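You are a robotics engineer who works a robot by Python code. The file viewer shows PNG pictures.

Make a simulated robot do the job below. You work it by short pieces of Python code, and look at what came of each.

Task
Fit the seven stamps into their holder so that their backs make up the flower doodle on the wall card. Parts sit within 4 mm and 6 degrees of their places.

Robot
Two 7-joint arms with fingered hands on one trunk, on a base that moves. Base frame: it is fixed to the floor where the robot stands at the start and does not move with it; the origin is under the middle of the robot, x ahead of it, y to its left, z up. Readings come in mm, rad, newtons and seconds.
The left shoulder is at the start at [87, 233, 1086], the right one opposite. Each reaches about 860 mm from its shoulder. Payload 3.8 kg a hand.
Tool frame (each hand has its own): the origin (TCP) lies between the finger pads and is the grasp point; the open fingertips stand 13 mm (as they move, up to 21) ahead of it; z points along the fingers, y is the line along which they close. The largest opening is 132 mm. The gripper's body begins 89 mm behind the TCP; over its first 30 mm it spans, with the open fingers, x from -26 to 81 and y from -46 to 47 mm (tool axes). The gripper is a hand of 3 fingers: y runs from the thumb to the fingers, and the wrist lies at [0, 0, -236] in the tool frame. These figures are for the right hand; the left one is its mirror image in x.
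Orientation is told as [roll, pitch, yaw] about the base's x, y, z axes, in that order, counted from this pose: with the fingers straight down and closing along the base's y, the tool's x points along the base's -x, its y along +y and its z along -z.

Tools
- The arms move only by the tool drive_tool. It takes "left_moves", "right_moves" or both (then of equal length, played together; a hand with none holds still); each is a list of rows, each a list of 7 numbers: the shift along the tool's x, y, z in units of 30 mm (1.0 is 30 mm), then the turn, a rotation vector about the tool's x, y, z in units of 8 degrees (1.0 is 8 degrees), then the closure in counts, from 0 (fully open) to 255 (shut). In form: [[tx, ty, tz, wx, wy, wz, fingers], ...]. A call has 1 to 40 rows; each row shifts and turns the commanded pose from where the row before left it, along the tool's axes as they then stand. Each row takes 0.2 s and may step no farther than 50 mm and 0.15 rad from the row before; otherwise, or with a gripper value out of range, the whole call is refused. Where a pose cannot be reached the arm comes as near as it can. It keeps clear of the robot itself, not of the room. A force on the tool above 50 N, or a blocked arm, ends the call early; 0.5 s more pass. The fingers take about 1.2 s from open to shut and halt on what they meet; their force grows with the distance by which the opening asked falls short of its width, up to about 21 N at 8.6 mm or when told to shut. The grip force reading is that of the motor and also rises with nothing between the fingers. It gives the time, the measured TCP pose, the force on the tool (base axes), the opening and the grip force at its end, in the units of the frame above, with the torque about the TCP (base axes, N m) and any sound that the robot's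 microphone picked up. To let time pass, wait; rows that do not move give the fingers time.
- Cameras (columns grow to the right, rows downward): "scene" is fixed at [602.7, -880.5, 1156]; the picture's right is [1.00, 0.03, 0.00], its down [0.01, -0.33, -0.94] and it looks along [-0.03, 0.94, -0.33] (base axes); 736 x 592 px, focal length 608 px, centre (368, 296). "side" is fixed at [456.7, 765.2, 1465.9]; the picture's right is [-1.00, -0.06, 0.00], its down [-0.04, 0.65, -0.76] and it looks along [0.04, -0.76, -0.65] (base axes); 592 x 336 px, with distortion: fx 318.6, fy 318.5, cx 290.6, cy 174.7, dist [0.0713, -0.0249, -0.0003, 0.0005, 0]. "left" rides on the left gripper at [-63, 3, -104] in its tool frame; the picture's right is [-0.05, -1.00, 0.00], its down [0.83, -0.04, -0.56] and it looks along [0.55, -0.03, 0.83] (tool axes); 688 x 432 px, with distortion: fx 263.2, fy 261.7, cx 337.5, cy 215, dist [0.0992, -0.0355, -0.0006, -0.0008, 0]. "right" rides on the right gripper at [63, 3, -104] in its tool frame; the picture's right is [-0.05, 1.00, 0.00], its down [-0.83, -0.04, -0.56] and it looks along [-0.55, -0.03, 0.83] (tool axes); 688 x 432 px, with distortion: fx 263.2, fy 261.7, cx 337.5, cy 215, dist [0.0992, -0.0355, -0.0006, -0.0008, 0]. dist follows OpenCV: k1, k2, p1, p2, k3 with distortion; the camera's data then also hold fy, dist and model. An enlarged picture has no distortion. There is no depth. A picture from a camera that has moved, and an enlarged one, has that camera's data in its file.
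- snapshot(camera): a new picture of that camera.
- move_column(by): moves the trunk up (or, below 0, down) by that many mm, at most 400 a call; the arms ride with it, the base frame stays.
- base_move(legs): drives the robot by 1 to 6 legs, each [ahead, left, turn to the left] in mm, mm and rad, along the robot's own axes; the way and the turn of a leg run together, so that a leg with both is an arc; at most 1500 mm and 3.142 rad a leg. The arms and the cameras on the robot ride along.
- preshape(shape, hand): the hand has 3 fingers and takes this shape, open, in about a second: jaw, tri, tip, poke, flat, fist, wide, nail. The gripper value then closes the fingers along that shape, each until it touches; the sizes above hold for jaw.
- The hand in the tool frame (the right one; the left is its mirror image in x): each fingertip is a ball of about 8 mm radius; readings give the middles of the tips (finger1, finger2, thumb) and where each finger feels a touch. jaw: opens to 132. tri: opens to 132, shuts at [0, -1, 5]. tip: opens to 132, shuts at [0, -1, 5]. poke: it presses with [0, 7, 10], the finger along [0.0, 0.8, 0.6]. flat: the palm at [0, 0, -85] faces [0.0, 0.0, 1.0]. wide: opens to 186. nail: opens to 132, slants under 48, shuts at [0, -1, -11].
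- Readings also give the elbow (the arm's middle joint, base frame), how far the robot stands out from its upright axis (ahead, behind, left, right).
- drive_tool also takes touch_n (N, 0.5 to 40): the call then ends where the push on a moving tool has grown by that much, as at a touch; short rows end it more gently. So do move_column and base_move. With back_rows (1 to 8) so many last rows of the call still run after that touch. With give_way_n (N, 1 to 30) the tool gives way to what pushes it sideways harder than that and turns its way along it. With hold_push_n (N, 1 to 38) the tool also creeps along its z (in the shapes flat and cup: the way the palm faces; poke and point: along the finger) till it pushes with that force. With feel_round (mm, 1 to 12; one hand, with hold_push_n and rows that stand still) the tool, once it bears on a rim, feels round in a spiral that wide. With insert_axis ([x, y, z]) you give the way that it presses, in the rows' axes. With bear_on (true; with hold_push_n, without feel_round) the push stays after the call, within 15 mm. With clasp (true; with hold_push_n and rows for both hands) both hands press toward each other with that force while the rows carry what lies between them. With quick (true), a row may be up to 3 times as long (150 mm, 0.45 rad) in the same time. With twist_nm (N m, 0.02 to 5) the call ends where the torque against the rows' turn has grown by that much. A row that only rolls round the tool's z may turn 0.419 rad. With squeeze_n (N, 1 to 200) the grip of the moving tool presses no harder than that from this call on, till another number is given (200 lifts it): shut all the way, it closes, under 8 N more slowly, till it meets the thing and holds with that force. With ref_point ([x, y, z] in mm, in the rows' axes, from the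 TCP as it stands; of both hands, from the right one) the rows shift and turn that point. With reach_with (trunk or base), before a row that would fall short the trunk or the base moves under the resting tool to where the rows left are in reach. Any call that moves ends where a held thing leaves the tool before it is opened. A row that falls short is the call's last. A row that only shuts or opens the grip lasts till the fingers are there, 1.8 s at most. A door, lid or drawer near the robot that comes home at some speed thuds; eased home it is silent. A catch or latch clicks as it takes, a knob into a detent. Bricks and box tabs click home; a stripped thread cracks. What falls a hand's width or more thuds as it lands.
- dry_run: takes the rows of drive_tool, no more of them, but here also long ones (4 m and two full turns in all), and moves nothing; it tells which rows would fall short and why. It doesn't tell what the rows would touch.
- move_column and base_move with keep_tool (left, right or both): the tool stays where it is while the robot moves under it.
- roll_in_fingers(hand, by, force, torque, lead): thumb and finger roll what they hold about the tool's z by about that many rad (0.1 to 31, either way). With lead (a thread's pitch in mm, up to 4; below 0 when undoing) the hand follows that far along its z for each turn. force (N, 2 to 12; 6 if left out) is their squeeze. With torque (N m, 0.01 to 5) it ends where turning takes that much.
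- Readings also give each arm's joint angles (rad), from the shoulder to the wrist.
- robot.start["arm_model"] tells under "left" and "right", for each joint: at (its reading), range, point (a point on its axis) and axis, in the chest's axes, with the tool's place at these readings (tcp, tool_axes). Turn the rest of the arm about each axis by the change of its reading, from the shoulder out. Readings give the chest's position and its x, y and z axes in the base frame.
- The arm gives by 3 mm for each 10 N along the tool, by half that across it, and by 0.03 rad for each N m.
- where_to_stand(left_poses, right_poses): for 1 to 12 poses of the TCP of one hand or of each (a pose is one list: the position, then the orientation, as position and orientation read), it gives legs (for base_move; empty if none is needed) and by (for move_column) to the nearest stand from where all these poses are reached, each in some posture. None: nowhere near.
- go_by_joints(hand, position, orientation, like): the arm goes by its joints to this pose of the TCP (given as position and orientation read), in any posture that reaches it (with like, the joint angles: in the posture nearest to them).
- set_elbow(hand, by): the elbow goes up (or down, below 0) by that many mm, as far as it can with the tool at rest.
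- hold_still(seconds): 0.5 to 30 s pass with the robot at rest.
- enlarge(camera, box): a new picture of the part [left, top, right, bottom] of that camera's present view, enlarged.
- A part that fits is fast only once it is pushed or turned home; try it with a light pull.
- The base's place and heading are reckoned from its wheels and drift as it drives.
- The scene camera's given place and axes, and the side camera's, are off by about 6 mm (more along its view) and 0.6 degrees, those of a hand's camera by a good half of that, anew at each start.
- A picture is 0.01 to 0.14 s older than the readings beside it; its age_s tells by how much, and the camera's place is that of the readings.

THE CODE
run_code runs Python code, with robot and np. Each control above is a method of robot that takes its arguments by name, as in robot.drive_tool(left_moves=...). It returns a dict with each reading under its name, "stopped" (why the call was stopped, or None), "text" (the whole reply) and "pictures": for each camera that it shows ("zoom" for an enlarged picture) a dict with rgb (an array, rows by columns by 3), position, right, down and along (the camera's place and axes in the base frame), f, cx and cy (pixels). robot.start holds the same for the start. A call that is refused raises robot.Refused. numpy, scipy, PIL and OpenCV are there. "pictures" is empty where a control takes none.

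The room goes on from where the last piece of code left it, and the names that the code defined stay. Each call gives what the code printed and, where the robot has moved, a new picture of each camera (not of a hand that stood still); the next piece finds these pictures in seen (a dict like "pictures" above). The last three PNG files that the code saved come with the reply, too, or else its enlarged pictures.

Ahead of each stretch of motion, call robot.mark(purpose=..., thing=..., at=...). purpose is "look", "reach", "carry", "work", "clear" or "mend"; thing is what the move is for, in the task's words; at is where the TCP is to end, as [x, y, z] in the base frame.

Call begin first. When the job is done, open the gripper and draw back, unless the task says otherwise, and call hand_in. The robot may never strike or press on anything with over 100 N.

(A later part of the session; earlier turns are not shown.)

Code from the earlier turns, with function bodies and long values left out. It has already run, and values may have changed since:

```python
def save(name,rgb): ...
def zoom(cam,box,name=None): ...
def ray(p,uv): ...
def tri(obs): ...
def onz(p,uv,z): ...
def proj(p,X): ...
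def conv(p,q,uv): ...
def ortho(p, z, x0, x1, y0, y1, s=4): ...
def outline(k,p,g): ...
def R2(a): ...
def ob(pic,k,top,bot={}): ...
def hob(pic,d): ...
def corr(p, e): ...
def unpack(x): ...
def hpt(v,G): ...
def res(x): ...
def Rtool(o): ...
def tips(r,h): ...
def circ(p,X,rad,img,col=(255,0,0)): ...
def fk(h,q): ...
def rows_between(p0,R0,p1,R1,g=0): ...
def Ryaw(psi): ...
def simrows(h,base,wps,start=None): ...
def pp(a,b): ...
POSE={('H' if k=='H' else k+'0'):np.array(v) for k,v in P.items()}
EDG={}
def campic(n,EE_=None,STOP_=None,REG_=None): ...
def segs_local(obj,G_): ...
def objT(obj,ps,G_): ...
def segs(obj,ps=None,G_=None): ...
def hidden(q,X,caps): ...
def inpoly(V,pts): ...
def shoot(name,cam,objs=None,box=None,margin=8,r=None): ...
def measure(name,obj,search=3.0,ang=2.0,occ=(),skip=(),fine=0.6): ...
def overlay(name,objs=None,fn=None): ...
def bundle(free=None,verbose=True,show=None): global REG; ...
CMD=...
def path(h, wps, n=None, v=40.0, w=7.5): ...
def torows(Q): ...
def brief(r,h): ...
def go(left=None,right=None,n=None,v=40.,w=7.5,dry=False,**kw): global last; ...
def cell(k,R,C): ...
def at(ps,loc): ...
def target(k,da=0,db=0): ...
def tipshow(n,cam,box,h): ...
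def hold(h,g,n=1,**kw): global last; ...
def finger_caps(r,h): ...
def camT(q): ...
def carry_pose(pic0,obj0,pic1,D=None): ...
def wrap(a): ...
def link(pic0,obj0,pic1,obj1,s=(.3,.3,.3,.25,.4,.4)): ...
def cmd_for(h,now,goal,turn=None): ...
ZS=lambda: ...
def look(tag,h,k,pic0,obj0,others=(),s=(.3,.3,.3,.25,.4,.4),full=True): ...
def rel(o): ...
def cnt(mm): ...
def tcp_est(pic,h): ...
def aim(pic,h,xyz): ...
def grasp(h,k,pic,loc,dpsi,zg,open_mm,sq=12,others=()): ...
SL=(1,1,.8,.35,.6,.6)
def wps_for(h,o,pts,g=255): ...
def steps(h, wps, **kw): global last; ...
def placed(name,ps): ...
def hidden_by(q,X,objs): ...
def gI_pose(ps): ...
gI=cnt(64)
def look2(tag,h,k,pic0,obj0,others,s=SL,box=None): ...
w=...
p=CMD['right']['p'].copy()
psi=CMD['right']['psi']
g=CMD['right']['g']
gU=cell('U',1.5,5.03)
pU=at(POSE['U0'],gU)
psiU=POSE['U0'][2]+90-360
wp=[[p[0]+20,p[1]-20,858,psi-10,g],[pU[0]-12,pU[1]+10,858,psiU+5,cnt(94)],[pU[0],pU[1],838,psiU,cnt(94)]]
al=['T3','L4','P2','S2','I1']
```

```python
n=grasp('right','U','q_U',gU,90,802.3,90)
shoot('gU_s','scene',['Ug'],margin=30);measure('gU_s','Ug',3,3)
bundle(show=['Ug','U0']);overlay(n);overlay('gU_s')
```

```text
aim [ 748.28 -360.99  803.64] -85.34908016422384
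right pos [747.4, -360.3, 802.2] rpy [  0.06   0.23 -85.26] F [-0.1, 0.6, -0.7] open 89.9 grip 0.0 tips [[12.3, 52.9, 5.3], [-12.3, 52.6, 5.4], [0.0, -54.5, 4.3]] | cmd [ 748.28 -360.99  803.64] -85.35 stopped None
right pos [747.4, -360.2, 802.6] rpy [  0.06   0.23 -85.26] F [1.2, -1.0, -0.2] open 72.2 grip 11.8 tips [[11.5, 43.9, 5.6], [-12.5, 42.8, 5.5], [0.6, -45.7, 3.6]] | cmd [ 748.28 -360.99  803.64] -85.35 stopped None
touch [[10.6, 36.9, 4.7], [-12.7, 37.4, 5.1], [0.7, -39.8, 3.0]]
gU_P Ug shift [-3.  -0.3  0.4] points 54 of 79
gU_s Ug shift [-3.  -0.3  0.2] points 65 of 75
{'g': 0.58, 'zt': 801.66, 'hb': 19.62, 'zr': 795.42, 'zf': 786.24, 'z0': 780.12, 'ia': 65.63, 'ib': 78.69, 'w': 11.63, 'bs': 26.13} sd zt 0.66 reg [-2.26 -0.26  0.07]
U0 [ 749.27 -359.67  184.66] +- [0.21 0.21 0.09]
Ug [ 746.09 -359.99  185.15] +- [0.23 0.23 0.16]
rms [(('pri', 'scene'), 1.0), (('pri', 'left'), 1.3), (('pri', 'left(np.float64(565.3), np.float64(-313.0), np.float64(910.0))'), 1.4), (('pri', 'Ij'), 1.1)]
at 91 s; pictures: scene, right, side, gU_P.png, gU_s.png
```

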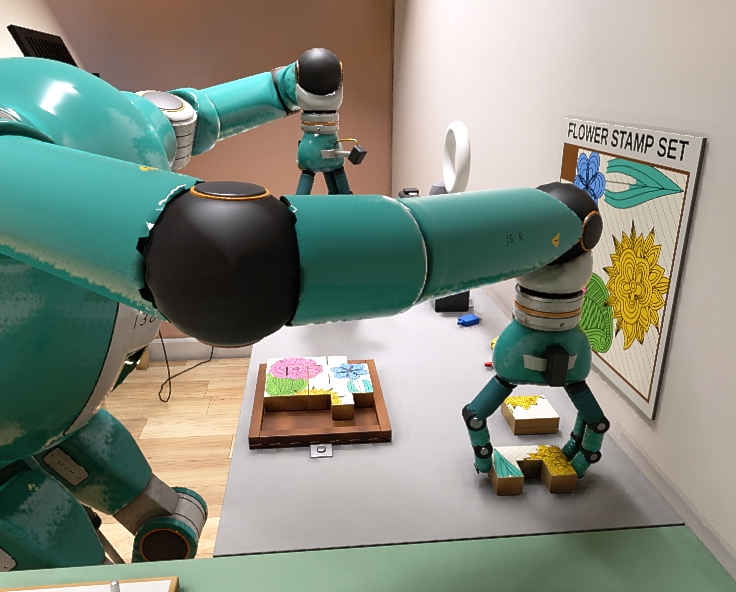

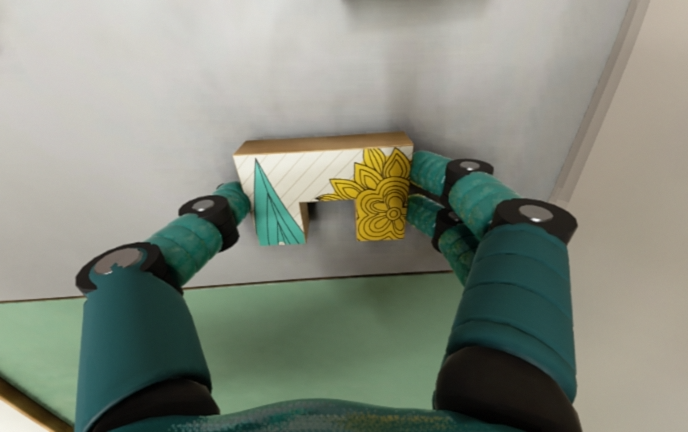

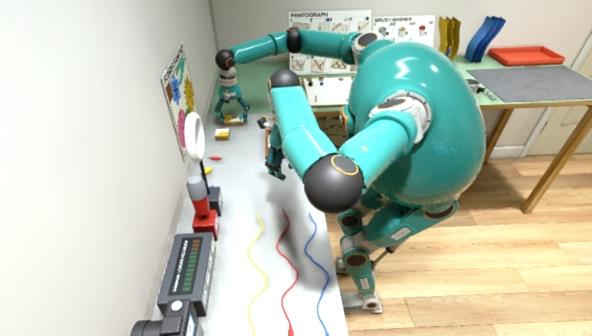

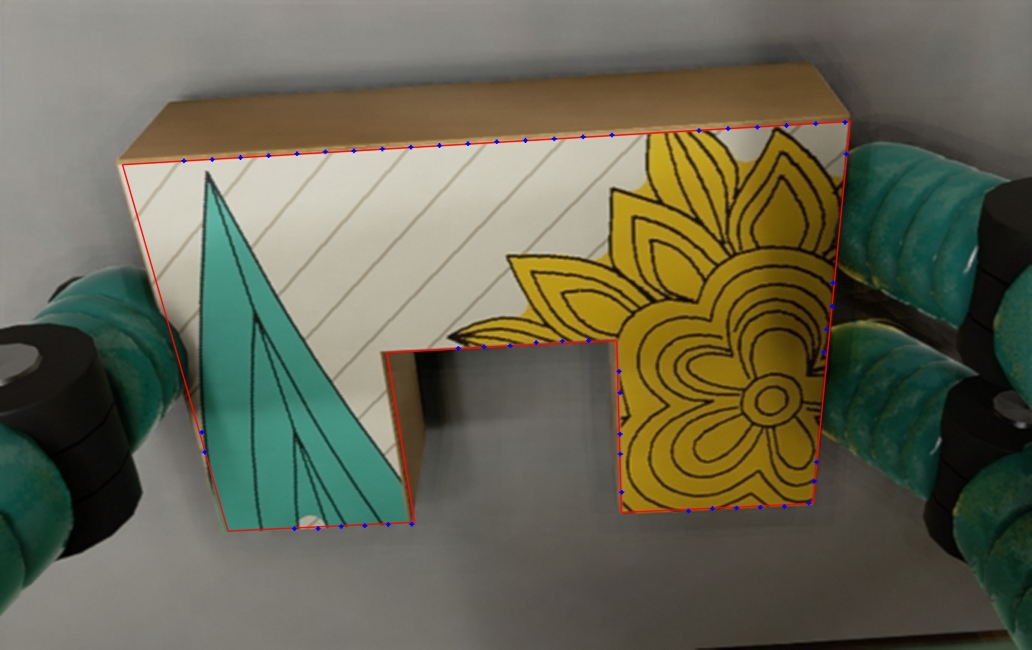

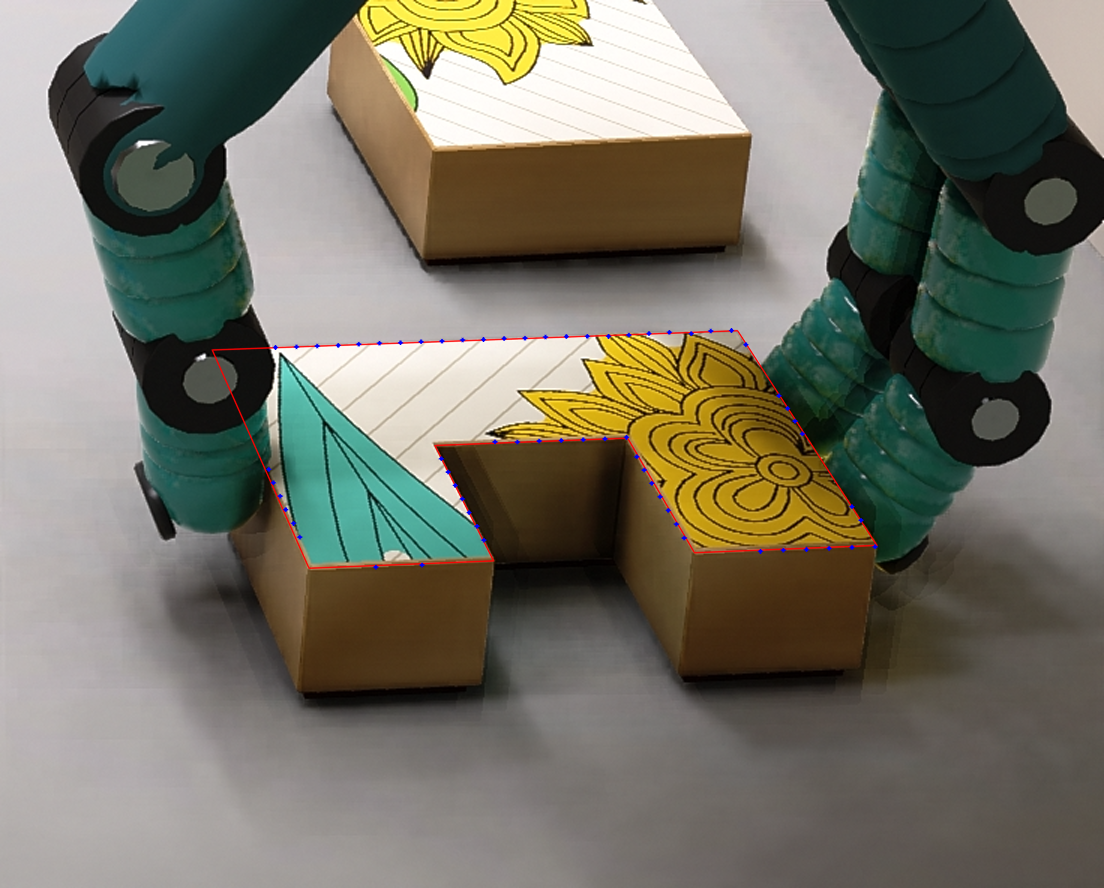

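```python
measure('gU_P','Ug',1,1);measure('gU_s','Ug',1,1);bundle(show=['Ug'])
xy,psi=cmd_for('right',POSE['Ug'],target('U',0.3,-2),turn=182);print(xy,psi)
robot.mark(purpose="carry",thing="U-shaped stamp",at=[float(xy[0]),float(xy[1]),809])
p=CMD['right']['p'].copy();ps0=CMD['right']['psi']
wp=[[p[0],p[1],835,ps0,255],[p[0]-25,p[1]+6,856,ps0+18,255],[xy[0]+5,xy[1]-4,856,psi-7,255],[xy[0],xy[1],835,psi,255]]
go(right=wp,dry=True,v=25)
r=go(right=wp,v=25)
def look3(tag,h,k,pic0,obj0,others,use,s=SL):
    o=k+tag;nH,nP,nS=tag+k+'_H',tag+k+'_P',tag+k+'_S'
    shoot(nH,h,['H']);link(pic0,obj0,nH,o,s)
    shoot(nP,h,[o],margin=25);shoot(nS,'scene',[o,'H'],margin=4)
    al=[o]+list(others)
    measure(nP,o,2,2,occ=others);measure(nH,'H',2.5,.6,occ=al)
    bundle(verbose=False)
    for x in use: measure(nH,x,.7,.4,occ=[o],fine=.4);measure(nP,x,.7,.4,occ=[o],fine=.4)
    measure(nH,'H',.7,.4,occ=al);measure(nS,o,1.2,1,occ=others);measure(nS,'H',.6,.4,occ=al);measure(nP,o,.6,.6,occ=others,fine=.45)
    bundle(show=['H']);[rel(x) for x in al];overlay(nH);overlay(nP);overlay(nS)
look3('h','right','U','gU_P','Ug',al,['S2','I1','P2'],s=(1.5,1.5,1,1,2,2))
```

```text
gU_P Ug shift [-0.55  0.05 -0.  ] points 76 of 83
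gU_s Ug shift [-0.1   0.05  0.2 ] points 66 of 77
{'g': 0.59, 'zt': 801.66, 'hb': 19.62, 'zr': 795.42, 'zf': 786.24, 'z0': 780.13, 'ia': 65.62, 'ib': 78.69, 'w': 11.63, 'bs': 26.12} sd zt 0.66 reg [-2.26 -0.29  0.07]
Ug [ 745.99 -359.95  185.22] +- [0.22 0.23 0.16]
rms [(('pri', 'scene'), 1.0), (('pri', 'left'), 1.3), (('pri', 'left(np.float64(565.3), np.float64(-313.0), np.float64(910.0))'), 1.3), (('pri', 'Ij'), 1.1)]
[ 554.71 -272.37] 96.26694941996274
27 every row is in reach
right fingertips at the last pose, as now bent (base frame): [[514.0, -288.0, 829.0], [512.0, -264.0, 829.0], [601.0, -266.0, 830.0]]
right pos [556.2, -270.6, 834.4] rpy [-0.23  0.   95.97] F [-0.2, -0.1, -0.2] open 72.1 grip 12.2 tips [[11.5, 43.9, 5.6], [-12.5, 42.8, 5.5], [0.6, -45.7, 3.6]] | cmd [ 554.71 -272.37  835.  ] 96.27 stopped None
hU_P Uh shift [-0.05 -0.2  -0.  ] points 76 of 81
hU_H H shift [ 0.5 -1.  -0.6] points 124 of 162
hU_H S2 shift [ 0.05 -0.1   0.2 ] points 41 of 42
hU_P S2 shift [-0.1   0.05  0.2 ] points 41 of 42
hU_H I1 shift [0.05 0.65 0.4 ] points 42 of 47
hU_P I1 shift [ 0.2 -0.4  0. ] points 32 of 35
hU_H P2 shift [-0.4  0.2  0.4] points 27 of 30
hU_P P2 shift [-0.25  0.05  0.4 ] points 20 of 20
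hU_H H shift [0.05 0.05 0.  ] points 138 of 162
hU_S Uh shift [-0.15 -0.   -0.4 ] points 71 of 83
hU_S H shift [0. 0. 0.] points 229 of 241
hU_P Uh shift [0. 0. 0.] points 77 of 83
{'g': 0.59, 'zt': 801.67, 'hb': 19.63, 'zr': 795.44, 'zf': 786.26, 'z0': 780.14, 'ia': 65.63, 'ib': 78.68, 'w': 11.62, 'bs': 26.13} sd zt 0.66 reg [-2.31 -0.35  0.06]
H [ 524.26 -220.29    6.84] +- [0.15 0.14 0.03]
rms [(('pri', 'left'), 1.3), (('pri', 'left(np.float64(565.3), np.float64(-313.0), np.float64(910.0))'), 1.4), (('pri', 'right(np.float64(558.5), np.float64(-334.2), np.float64(936.7))'), 1.1), (('pri', 'Ij'), 1.1)]
Uh off its place: up 0.21 left 0.20 turn 0.00 height 24.45 tilt 0.58 -0.06
T3 off its place: up 0.28 left 0.35 turn -0.03 
L4 off its place: up -0.57 left 0.81 turn -0.04 
P2 off its place: up 0.46 left 0.64 turn 0.22 
S2 off its place: up 0.29 left 0.65 turn 0.01 
I1 off its place: up -0.20 left 0.67 turn 0.05
at 97 s; pictures: scene, right, side, hU_H.png, hU_P.png, hU_S.png
```

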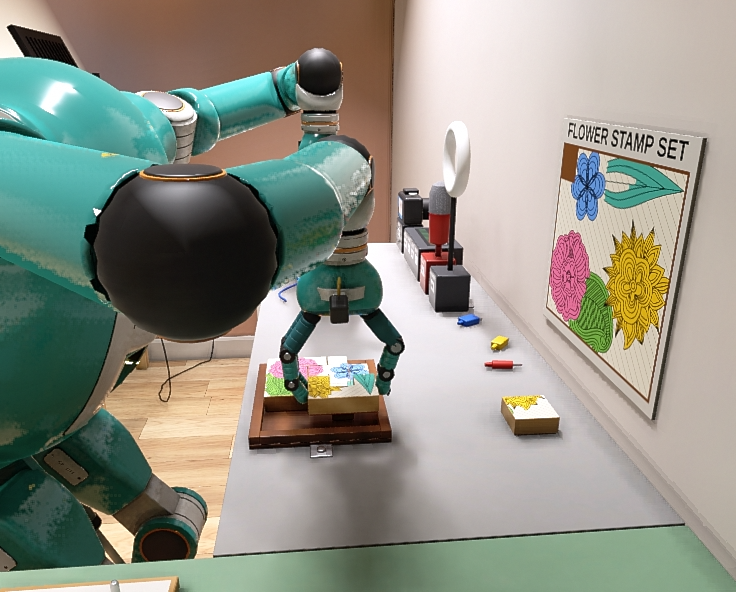

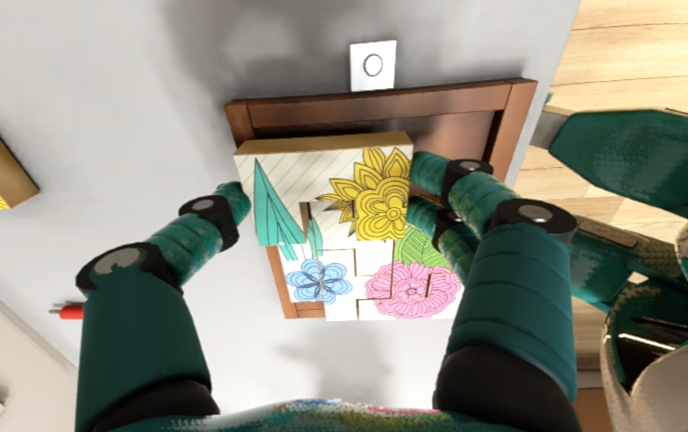

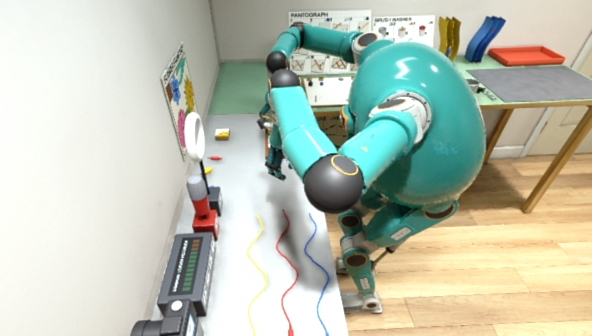

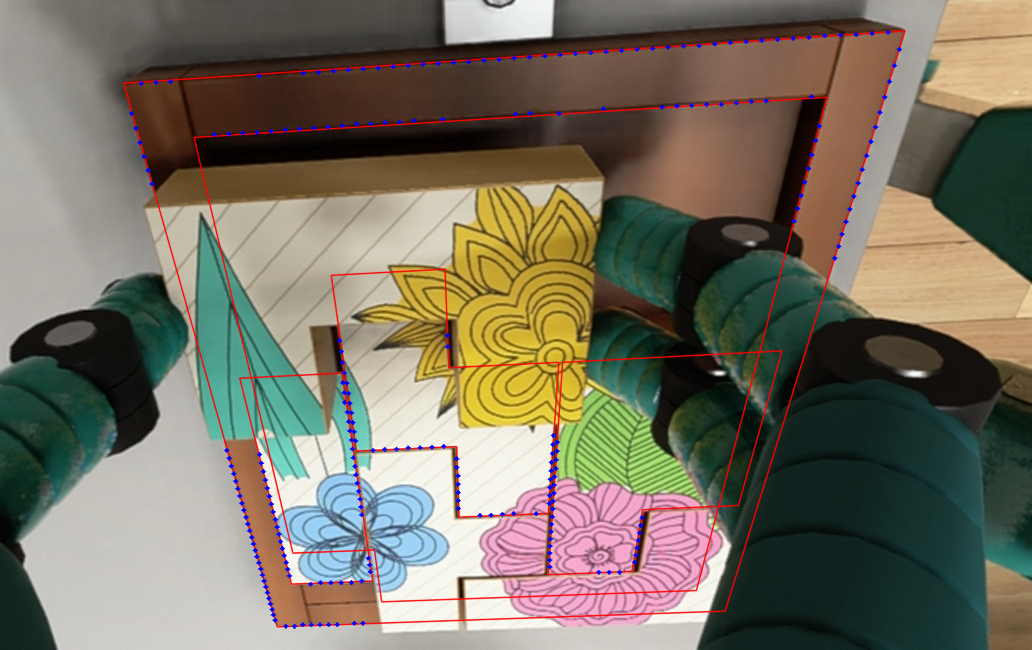

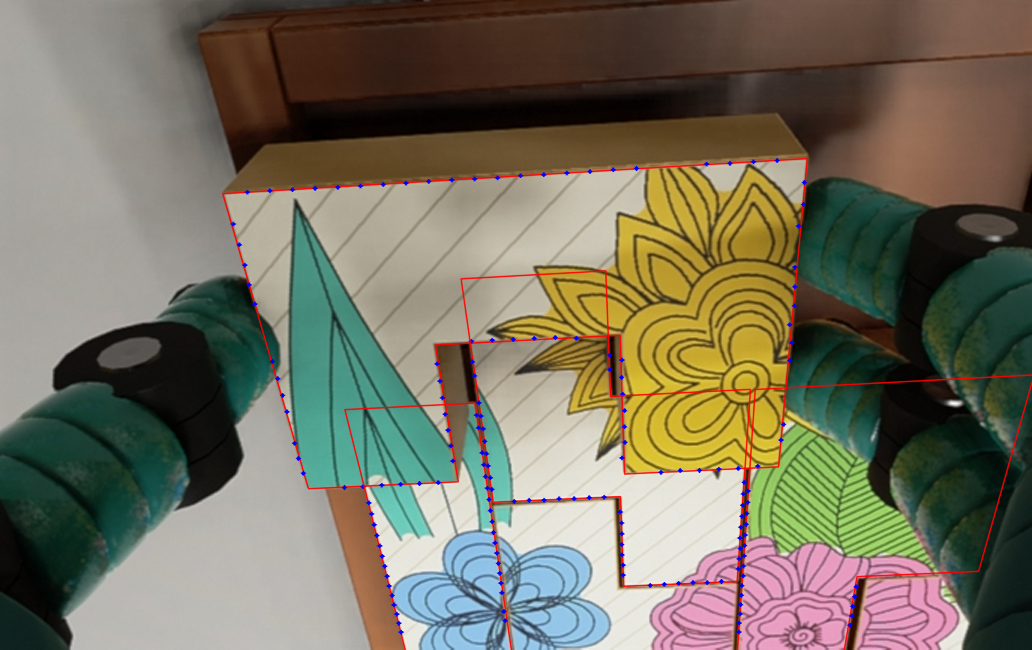

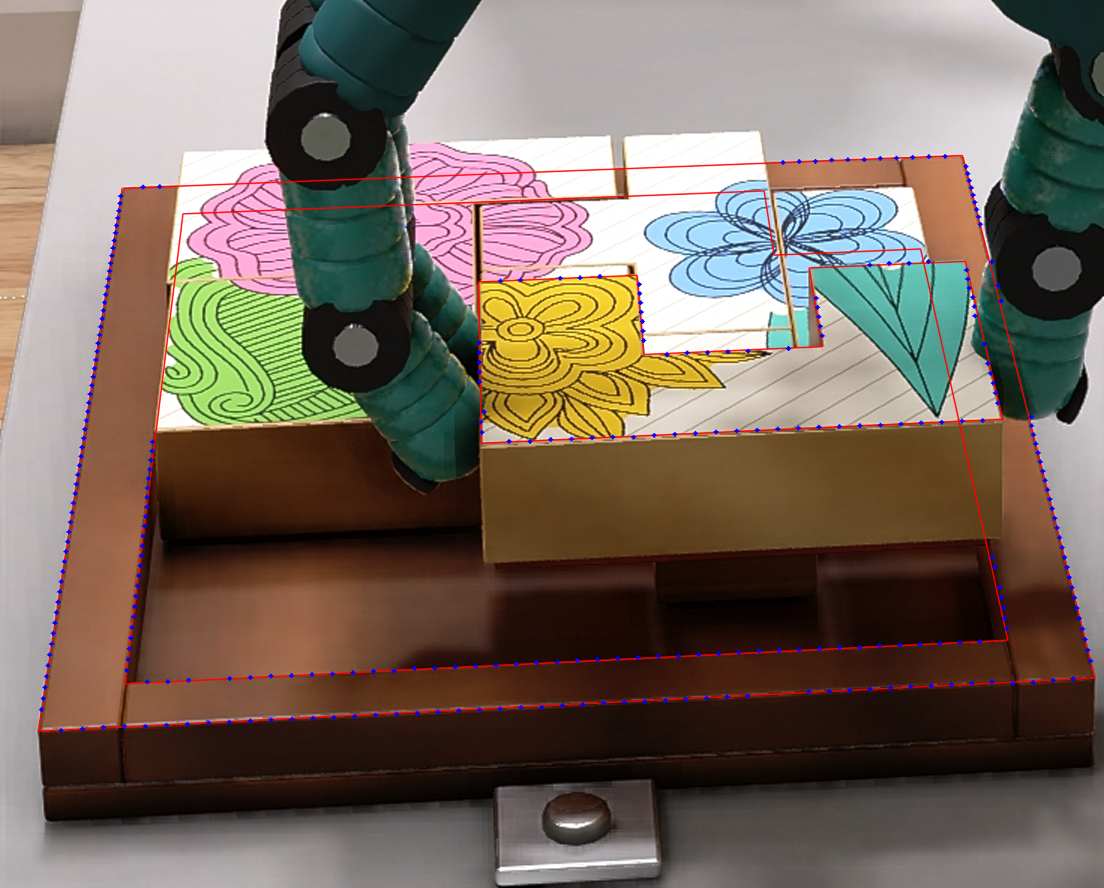

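```python
w=wps_for('right','Uh',[(0.21,0.1,22.5,0),(0.21,0,20,0),(0.21,0,17,0),(0.21,0,14,0),(0.21,0,11,0)])
r=steps('right',w,touch_n=3)
placed('S3',POSE['S2']);placed('I2',POSE['I1'])
al=['T3','L4','P2','S3','I2']
look3('i','right','U','hU_P','Uh',al,['S3','I2','P2'])
```

```text
right pos [556.2, -270.8, 819.7] rpy [-0.23  0.   95.91] F [1.0, -0.8, -0.8] open 72.1 grip 12.2 tips [[11.5, 43.9, 5.6], [-12.5, 42.8, 5.5], [0.6, -45.7, 3.6]] | cmd [ 554.74 -272.57  821.55] 96.27 stopped None
mean None touch [[10.9, 36.9, 5.0], [-12.4, 37.1, 5.0], [0.5, -40.3, 3.5]]
iU_P Ui shift [ 0.1  -0.05 -0.  ] points 83 of 84
iU_H H shift [ 1.4   0.05 -0.2 ] points 125 of 159
iU_H S3 shift [ 0.2 -0.1  0. ] points 43 of 45
iU_P S3 shift [0.05 0.05 0.2 ] points 45 of 45
iU_H I2 shift [0.2  0.35 0.  ] points 46 of 51
iU_P I2 shift [0.05 0.2  0.  ] points 28 of 28
iU_H P2 shift [-0.1  -0.25  0.2 ] points 32 of 34
iU_P P2 shift [-0.1   0.05  0.  ] points 14 of 14
iU_H H shift [0.05 0.05 0.  ] points 150 of 162
iU_S Ui shift [-0.3 -0.  -0. ] points 74 of 84
iU_S H shift [ 0.   -0.15  0.  ] points 216 of 223
iU_P Ui shift [0. 0. 0.] points 77 of 83
{'g': 0.6, 'zt': 801.68, 'hb': 19.63, 'zr': 795.45, 'zf': 786.27, 'z0': 780.15, 'ia': 65.63, 'ib': 78.67, 'w': 11.62, 'bs': 26.13} sd zt 0.66 reg [-2.31 -0.49  0.07]
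H [ 524.32 -220.23    6.85] +- [0.14 0.14 0.03]
rms [(('pri', 'left'), 1.2), (('pri', 'left(np.float64(565.3), np.float64(-313.0), np.float64(910.0))'), 1.4), (('pri', 'Ij'), 1.1)]
Ui off its place: up 0.76 left 0.03 turn -0.05 height 11.21 tilt 0.66 0.02
T3 off its place: up 0.27 left 0.36 turn -0.03 
L4 off its place: up -0.57 left 0.81 turn -0.04 
P2 off its place: up 0.45 left 0.64 turn 0.23 
S3 off its place: up 0.28 left 0.46 turn 0.05 
I2 off its place: up -0.17 left 0.77 turn -0.05
at 98 s; pictures: scene, right, side, iU_H.png, iU_P.png, iU_S.png
```

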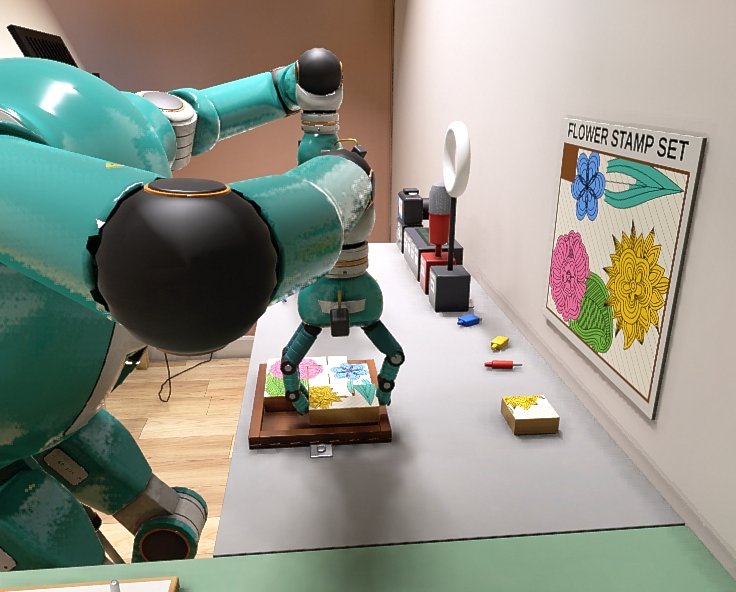

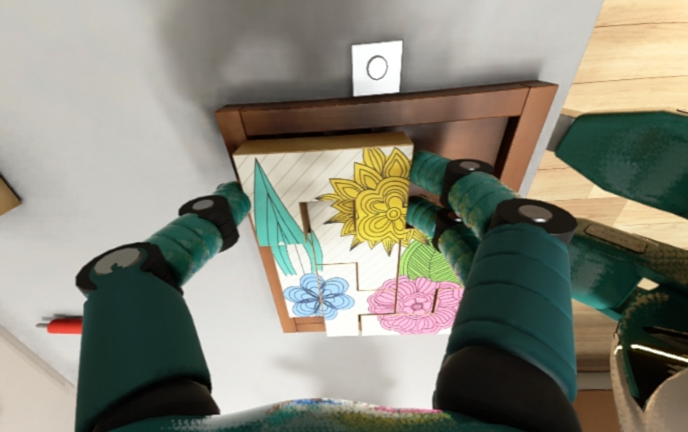

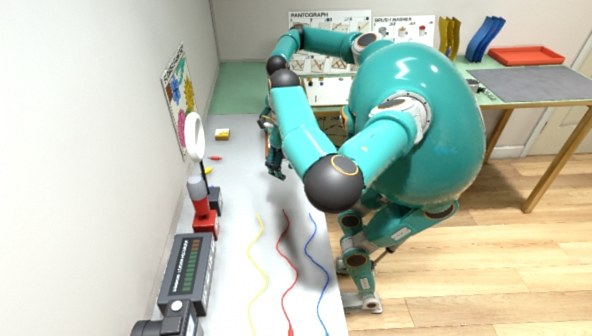

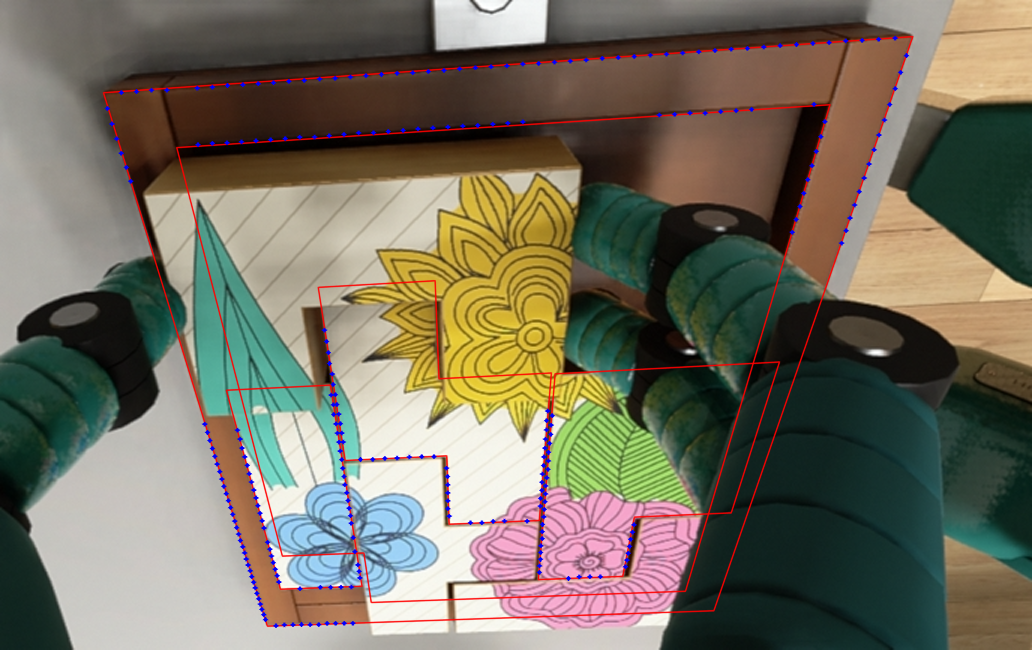

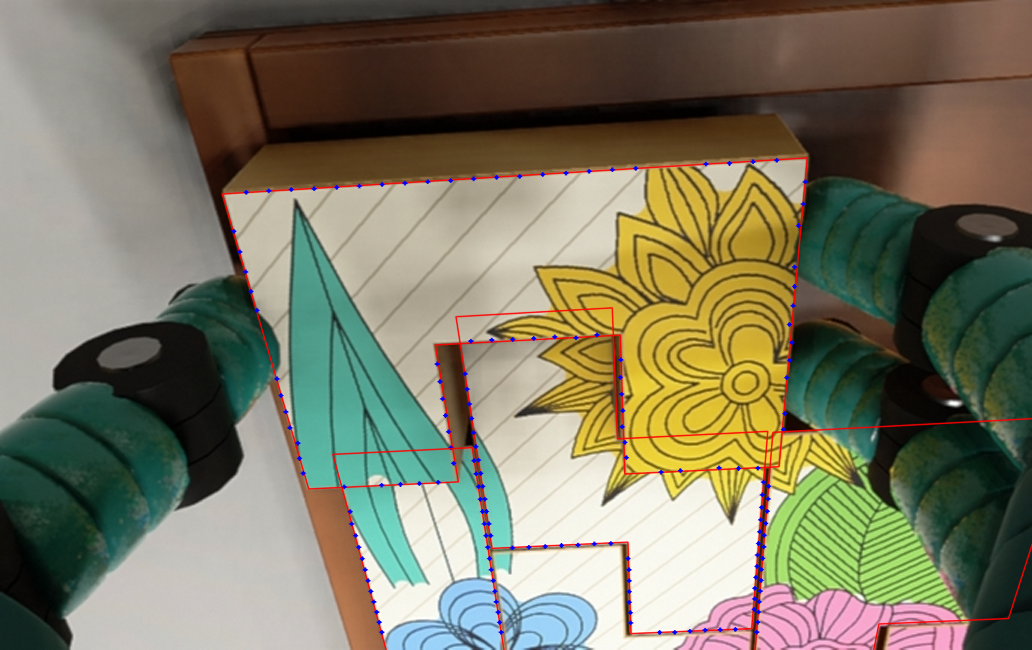

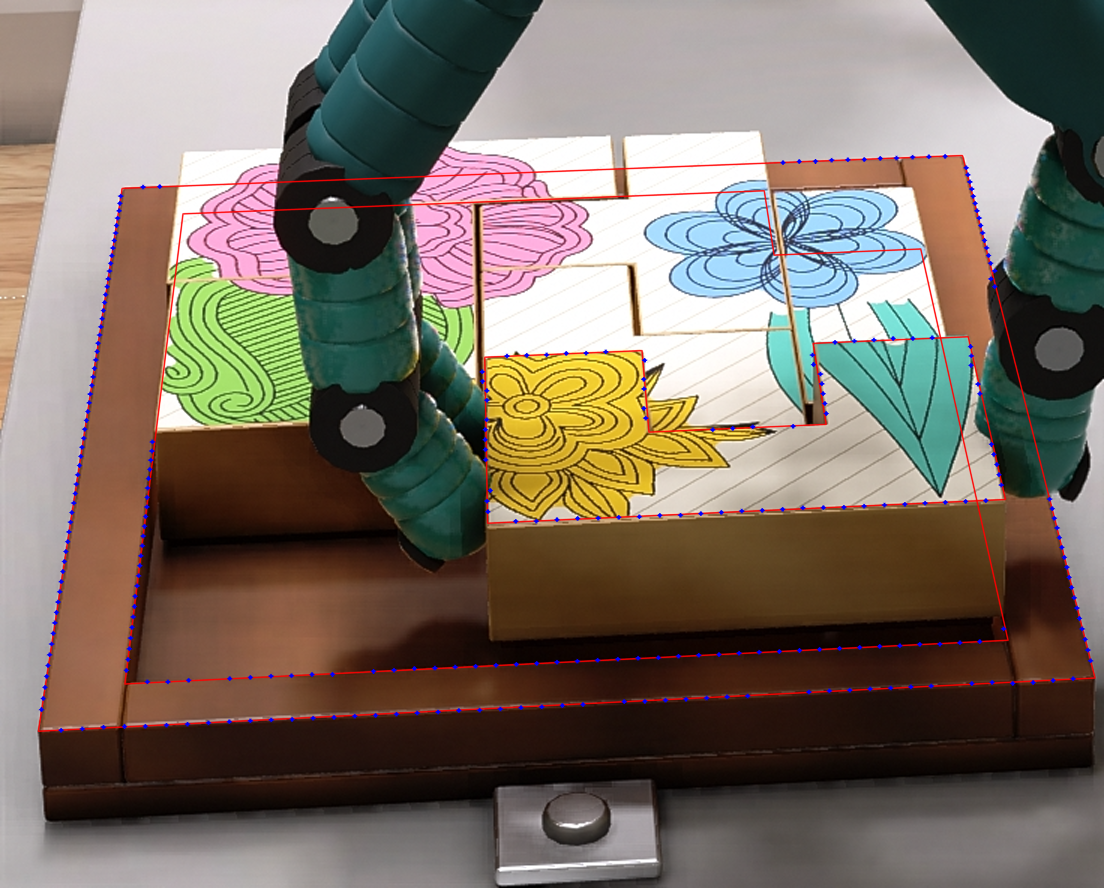

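```python
w=wps_for('right','Ui',[(0.3,0.2,10.3,0),(0.2,0.3,8.5,0),(0.2,0.3,6,0),(0.2,0.3,3.5,0),(0.25,0.3,1.5,0),(0.3,0.3,0.2,0)])
r=steps('right',w,touch_n=3)
look3('j','right','U','iU_P','Ui',al,['S3','I2','P2'])
```

```text
right pos [554.7, -270.5, 809.0] rpy [-0.23  0.   95.91] F [-0.2, 0.6, 1.7] open 72.1 grip 11.7 tips [[11.5, 43.9, 5.6], [-12.5, 42.8, 5.5], [0.6, -45.7, 3.6]] | cmd [ 554.24 -272.35  810.54] 96.31 stopped None
mean None touch [[10.9, 36.5, 4.5], [-12.0, 37.0, 5.1], [-0.1, -40.3, 5.1]]
jU_P Uj shift [-0.05  0.1  -0.  ] points 84 of 84
jU_H H shift [ 0.65 -0.4   0.  ] points 139 of 173
jU_H S3 shift [ 0.05 -0.1  -0.2 ] points 68 of 70
jU_P S3 shift [ 0.05 -0.1   0.  ] points 57 of 57
jU_H I2 shift [ 0.2  -0.55 -0.2 ] points 51 of 60
jU_P I2 shift [ 0.05 -0.55  0.  ] points 28 of 28
jU_H P2 shift [-0.1   0.05  0.  ] points 34 of 35
jU_P P2 shift [0.05 0.2  0.  ] points 13 of 13
jU_H H shift [ 0.05 -0.1   0.  ] points 139 of 173
jU_S Uj shift [-0.15  0.9  -0.4 ] points 75 of 84
jU_S H shift [0. 0. 0.] points 211 of 215
jU_P Uj shift [0. 0. 0.] points 83 of 84
{'g': 0.6, 'zt': 801.69, 'hb': 19.64, 'zr': 795.45, 'zf': 786.27, 'z0': 780.15, 'ia': 65.64, 'ib': 78.68, 'w': 11.62, 'bs': 26.13} sd zt 0.66 reg [-2.34 -0.54  0.08]
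H [ 524.34 -220.23    6.85] +- [0.14 0.14 0.03]
rms [(('pri', 'left'), 1.2), (('pri', 'left(np.float64(565.3), np.float64(-313.0), np.float64(910.0))'), 1.4), (('pri', 'Ij'), 1.1)]
Uj off its place: up 0.13 left 0.02 turn -0.06 height 0.49 tilt 0.28 0.26
T3 off its place: up 0.28 left 0.36 turn -0.03 
L4 off its place: up -0.58 left 0.82 turn -0.04 
P2 off its place: up 0.44 left 0.65 turn 0.23 
S3 off its place: up 0.28 left 0.47 turn 0.04 
I2 off its place: up -0.16 left 0.39 turn -0.11
at 100 s; pictures: scene, right, side, jU_H.png, jU_P.png, jU_S.png
```

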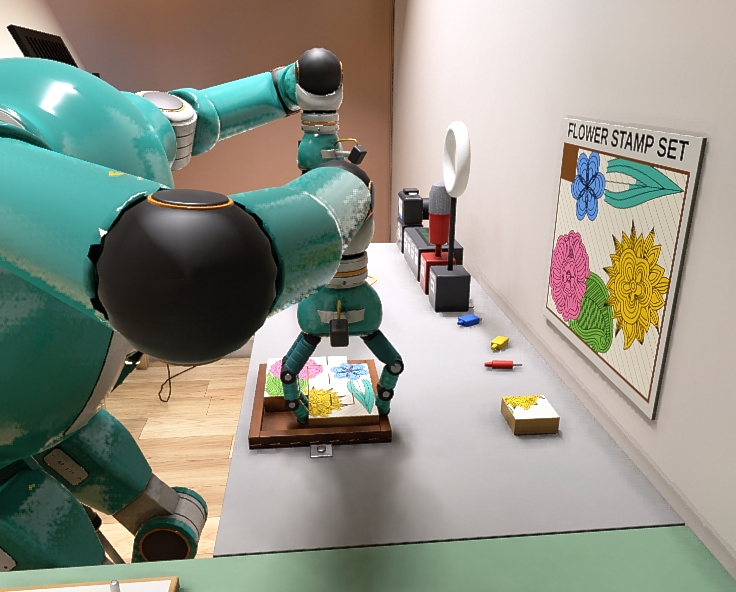

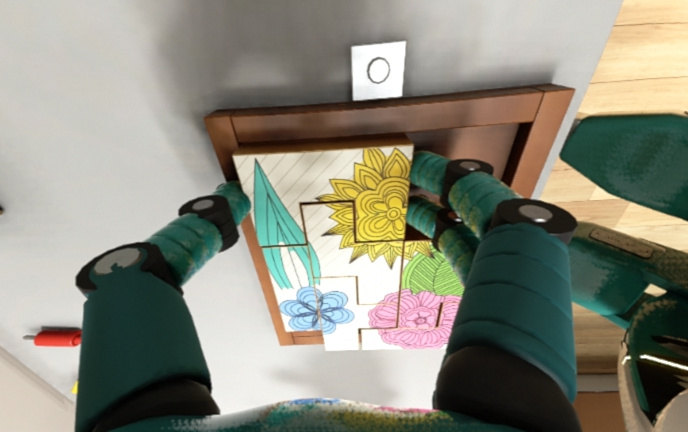

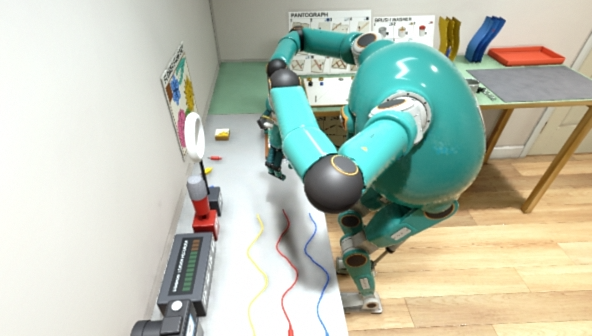

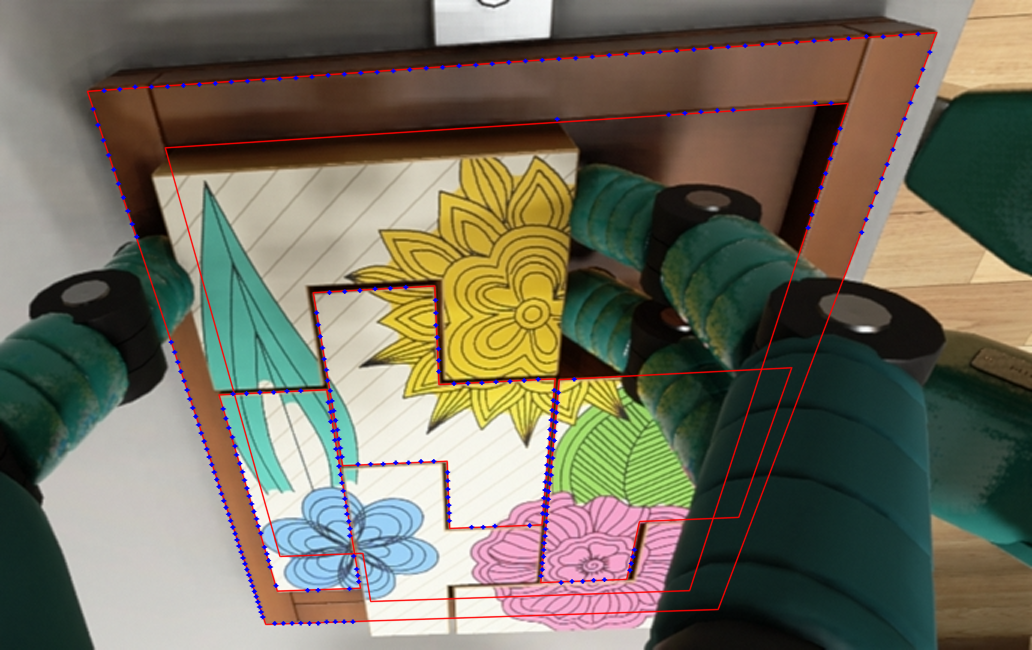

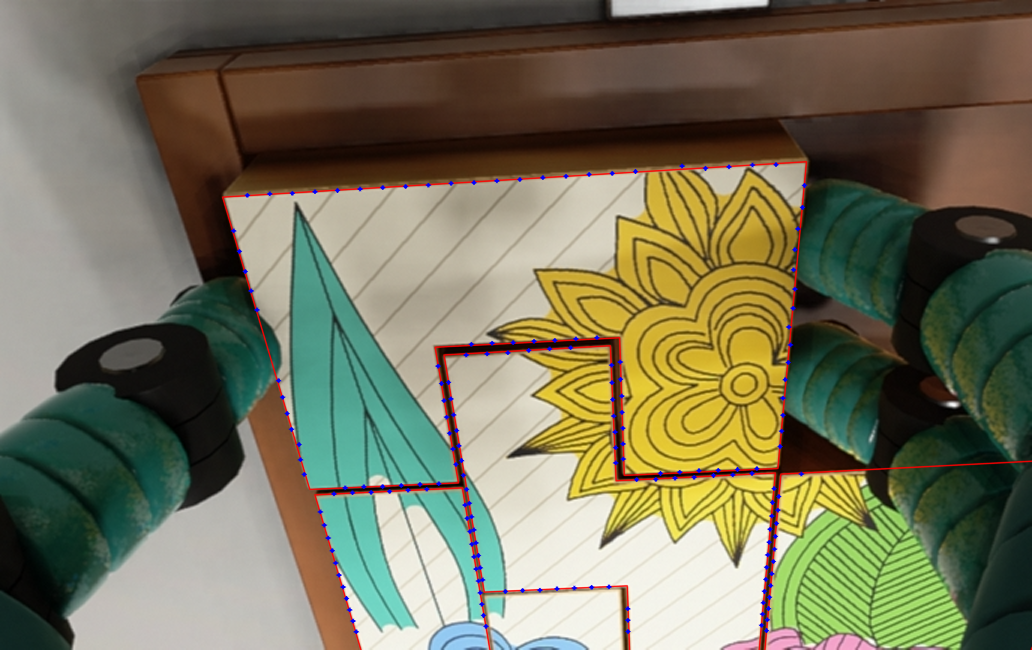

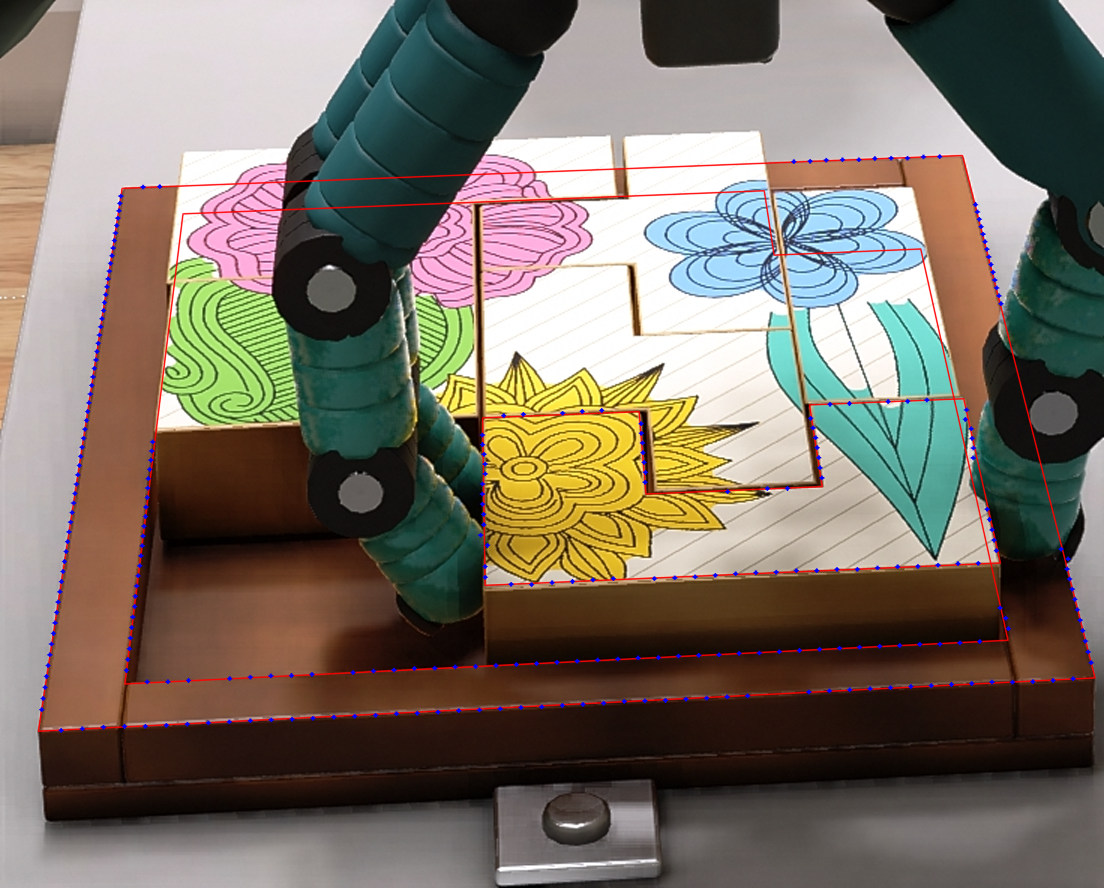

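```python
p=CMD['right']['p'].copy();psi=CMD['right']['psi']
robot.mark(purpose="clear",thing="U-shaped stamp",at=[float(p[0]),float(p[1]),838])
r=hold('right',cnt(84));g=CMD['right']['g']
r=go(right=[[p[0],p[1],838,psi,g]],n=4)
pO=POSE['O0'][:2].copy();psiO=POSE['O0'][2];print(pO,psiO)
robot.mark(purpose="reach",thing="square stamp",at=[float(pO[0]),float(pO[1]),836])
wp=[[p[0]+30,p[1]+2,850,psi,g-0],[pO[0]-25,pO[1]-2,850,psiO,cnt(68)],[pO[0],pO[1],836,psiO,cnt(68)]]
go(right=wp,dry=True,v=30)
r=go(right=wp,v=30)
shoot('r_O','right',['O0'],margin=18);measure('r_O','O0',4)
placed('U1',POSE['Uj']);shoot('r_s','scene',['H'],margin=12)
al=['T3','L4','P2','S3','I2','U1']
for x in al: measure('r_s',x,.8,.6,fine=.4)
bundle(show=['O0']);[rel(x) for x in al];overlay('r_O');overlay('r_s')
```

```text
right pos [554.6, -270.4, 809.1] rpy [-0.23  0.   95.91] F [-0.4, 0.4, -0.5] open 83.6 grip 0.1 tips [[11.3, 50.3, 5.2], [-12.4, 49.5, 5.7], [0.2, -50.8, 4.2]] | cmd [ 554.24 -272.35  810.54] 96.31 stopped None
right pos [554.6, -270.9, 837.0] rpy [-0.23  0.   95.91] F [-0.4, 0.6, -0.3] open 83.8 grip 0.0 tips [[11.3, 50.3, 5.2], [-12.4, 49.5, 5.7], [0.2, -50.8, 4.2]] | cmd [ 554.24 -272.35  838.  ] 96.31 stopped None
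[ 771.79 -256.45] 96.43103335223687
9 every row is in reach
right fingertips at the last pose, as now bent (base frame): [[724.0, -273.0, 830.0], [722.0, -249.0, 830.0], [823.0, -250.0, 832.0]]
right pos [773.9, -255.8, 834.5] rpy [-0.17 -0.11 96.49] F [-0.6, 0.3, -0.1] open 68.4 grip 0.0 tips [[12.6, 42.3, 4.3], [-12.9, 42.5, 5.6], [0.0, -43.1, 3.8]] | cmd [ 771.79 -256.45  836.  ] 96.43 stopped None
r_O O0 shift [ 0.05  0.65 -0.  ] points 59 of 60
r_s T3 shift [-0.05  0.25  0.  ] points 59 of 70
r_s L4 shift [-0.05  0.25  0.  ] points 59 of 73
r_s P2 shift [ 0.1 -0.2  0. ] points 65 of 74
r_s S3 shift [0.1 0.1 0. ] points 66 of 70
r_s I2 shift [-0.05  0.1   0.  ] points 53 of 60
r_s U1 shift [-0.05 -0.05 -0.4 ] points 68 of 87
{'g': 0.6, 'zt': 801.69, 'hb': 19.64, 'zr': 795.46, 'zf': 786.28, 'z0': 780.15, 'ia': 65.64, 'ib': 78.68, 'w': 11.62, 'bs': 26.13} sd zt 0.66 reg [-2.32 -0.56  0.08]
O0 [ 771.79 -256.39   96.41] +- [0.18 0.2  0.14]
rms [(('pri', 'left'), 1.2), (('pri', 'left(np.float64(565.3), np.float64(-313.0), np.float64(910.0))'), 1.4), (('pri', 'Ij'), 1.1)]
T3 off its place: up 0.29 left 0.40 turn -0.03 
L4 off its place: up -0.58 left 0.82 turn -0.03 
P2 off its place: up 0.45 left 0.62 turn 0.23 
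S3 off its place: up 0.30 left 0.47 turn 0.02 
I2 off its place: up -0.20 left 0.37 turn -0.04 
U1 off its place: up 0.06 left 0.01 turn -0.51
at 105 s; pictures: scene, right, side, r_O.png, r_s.png
```

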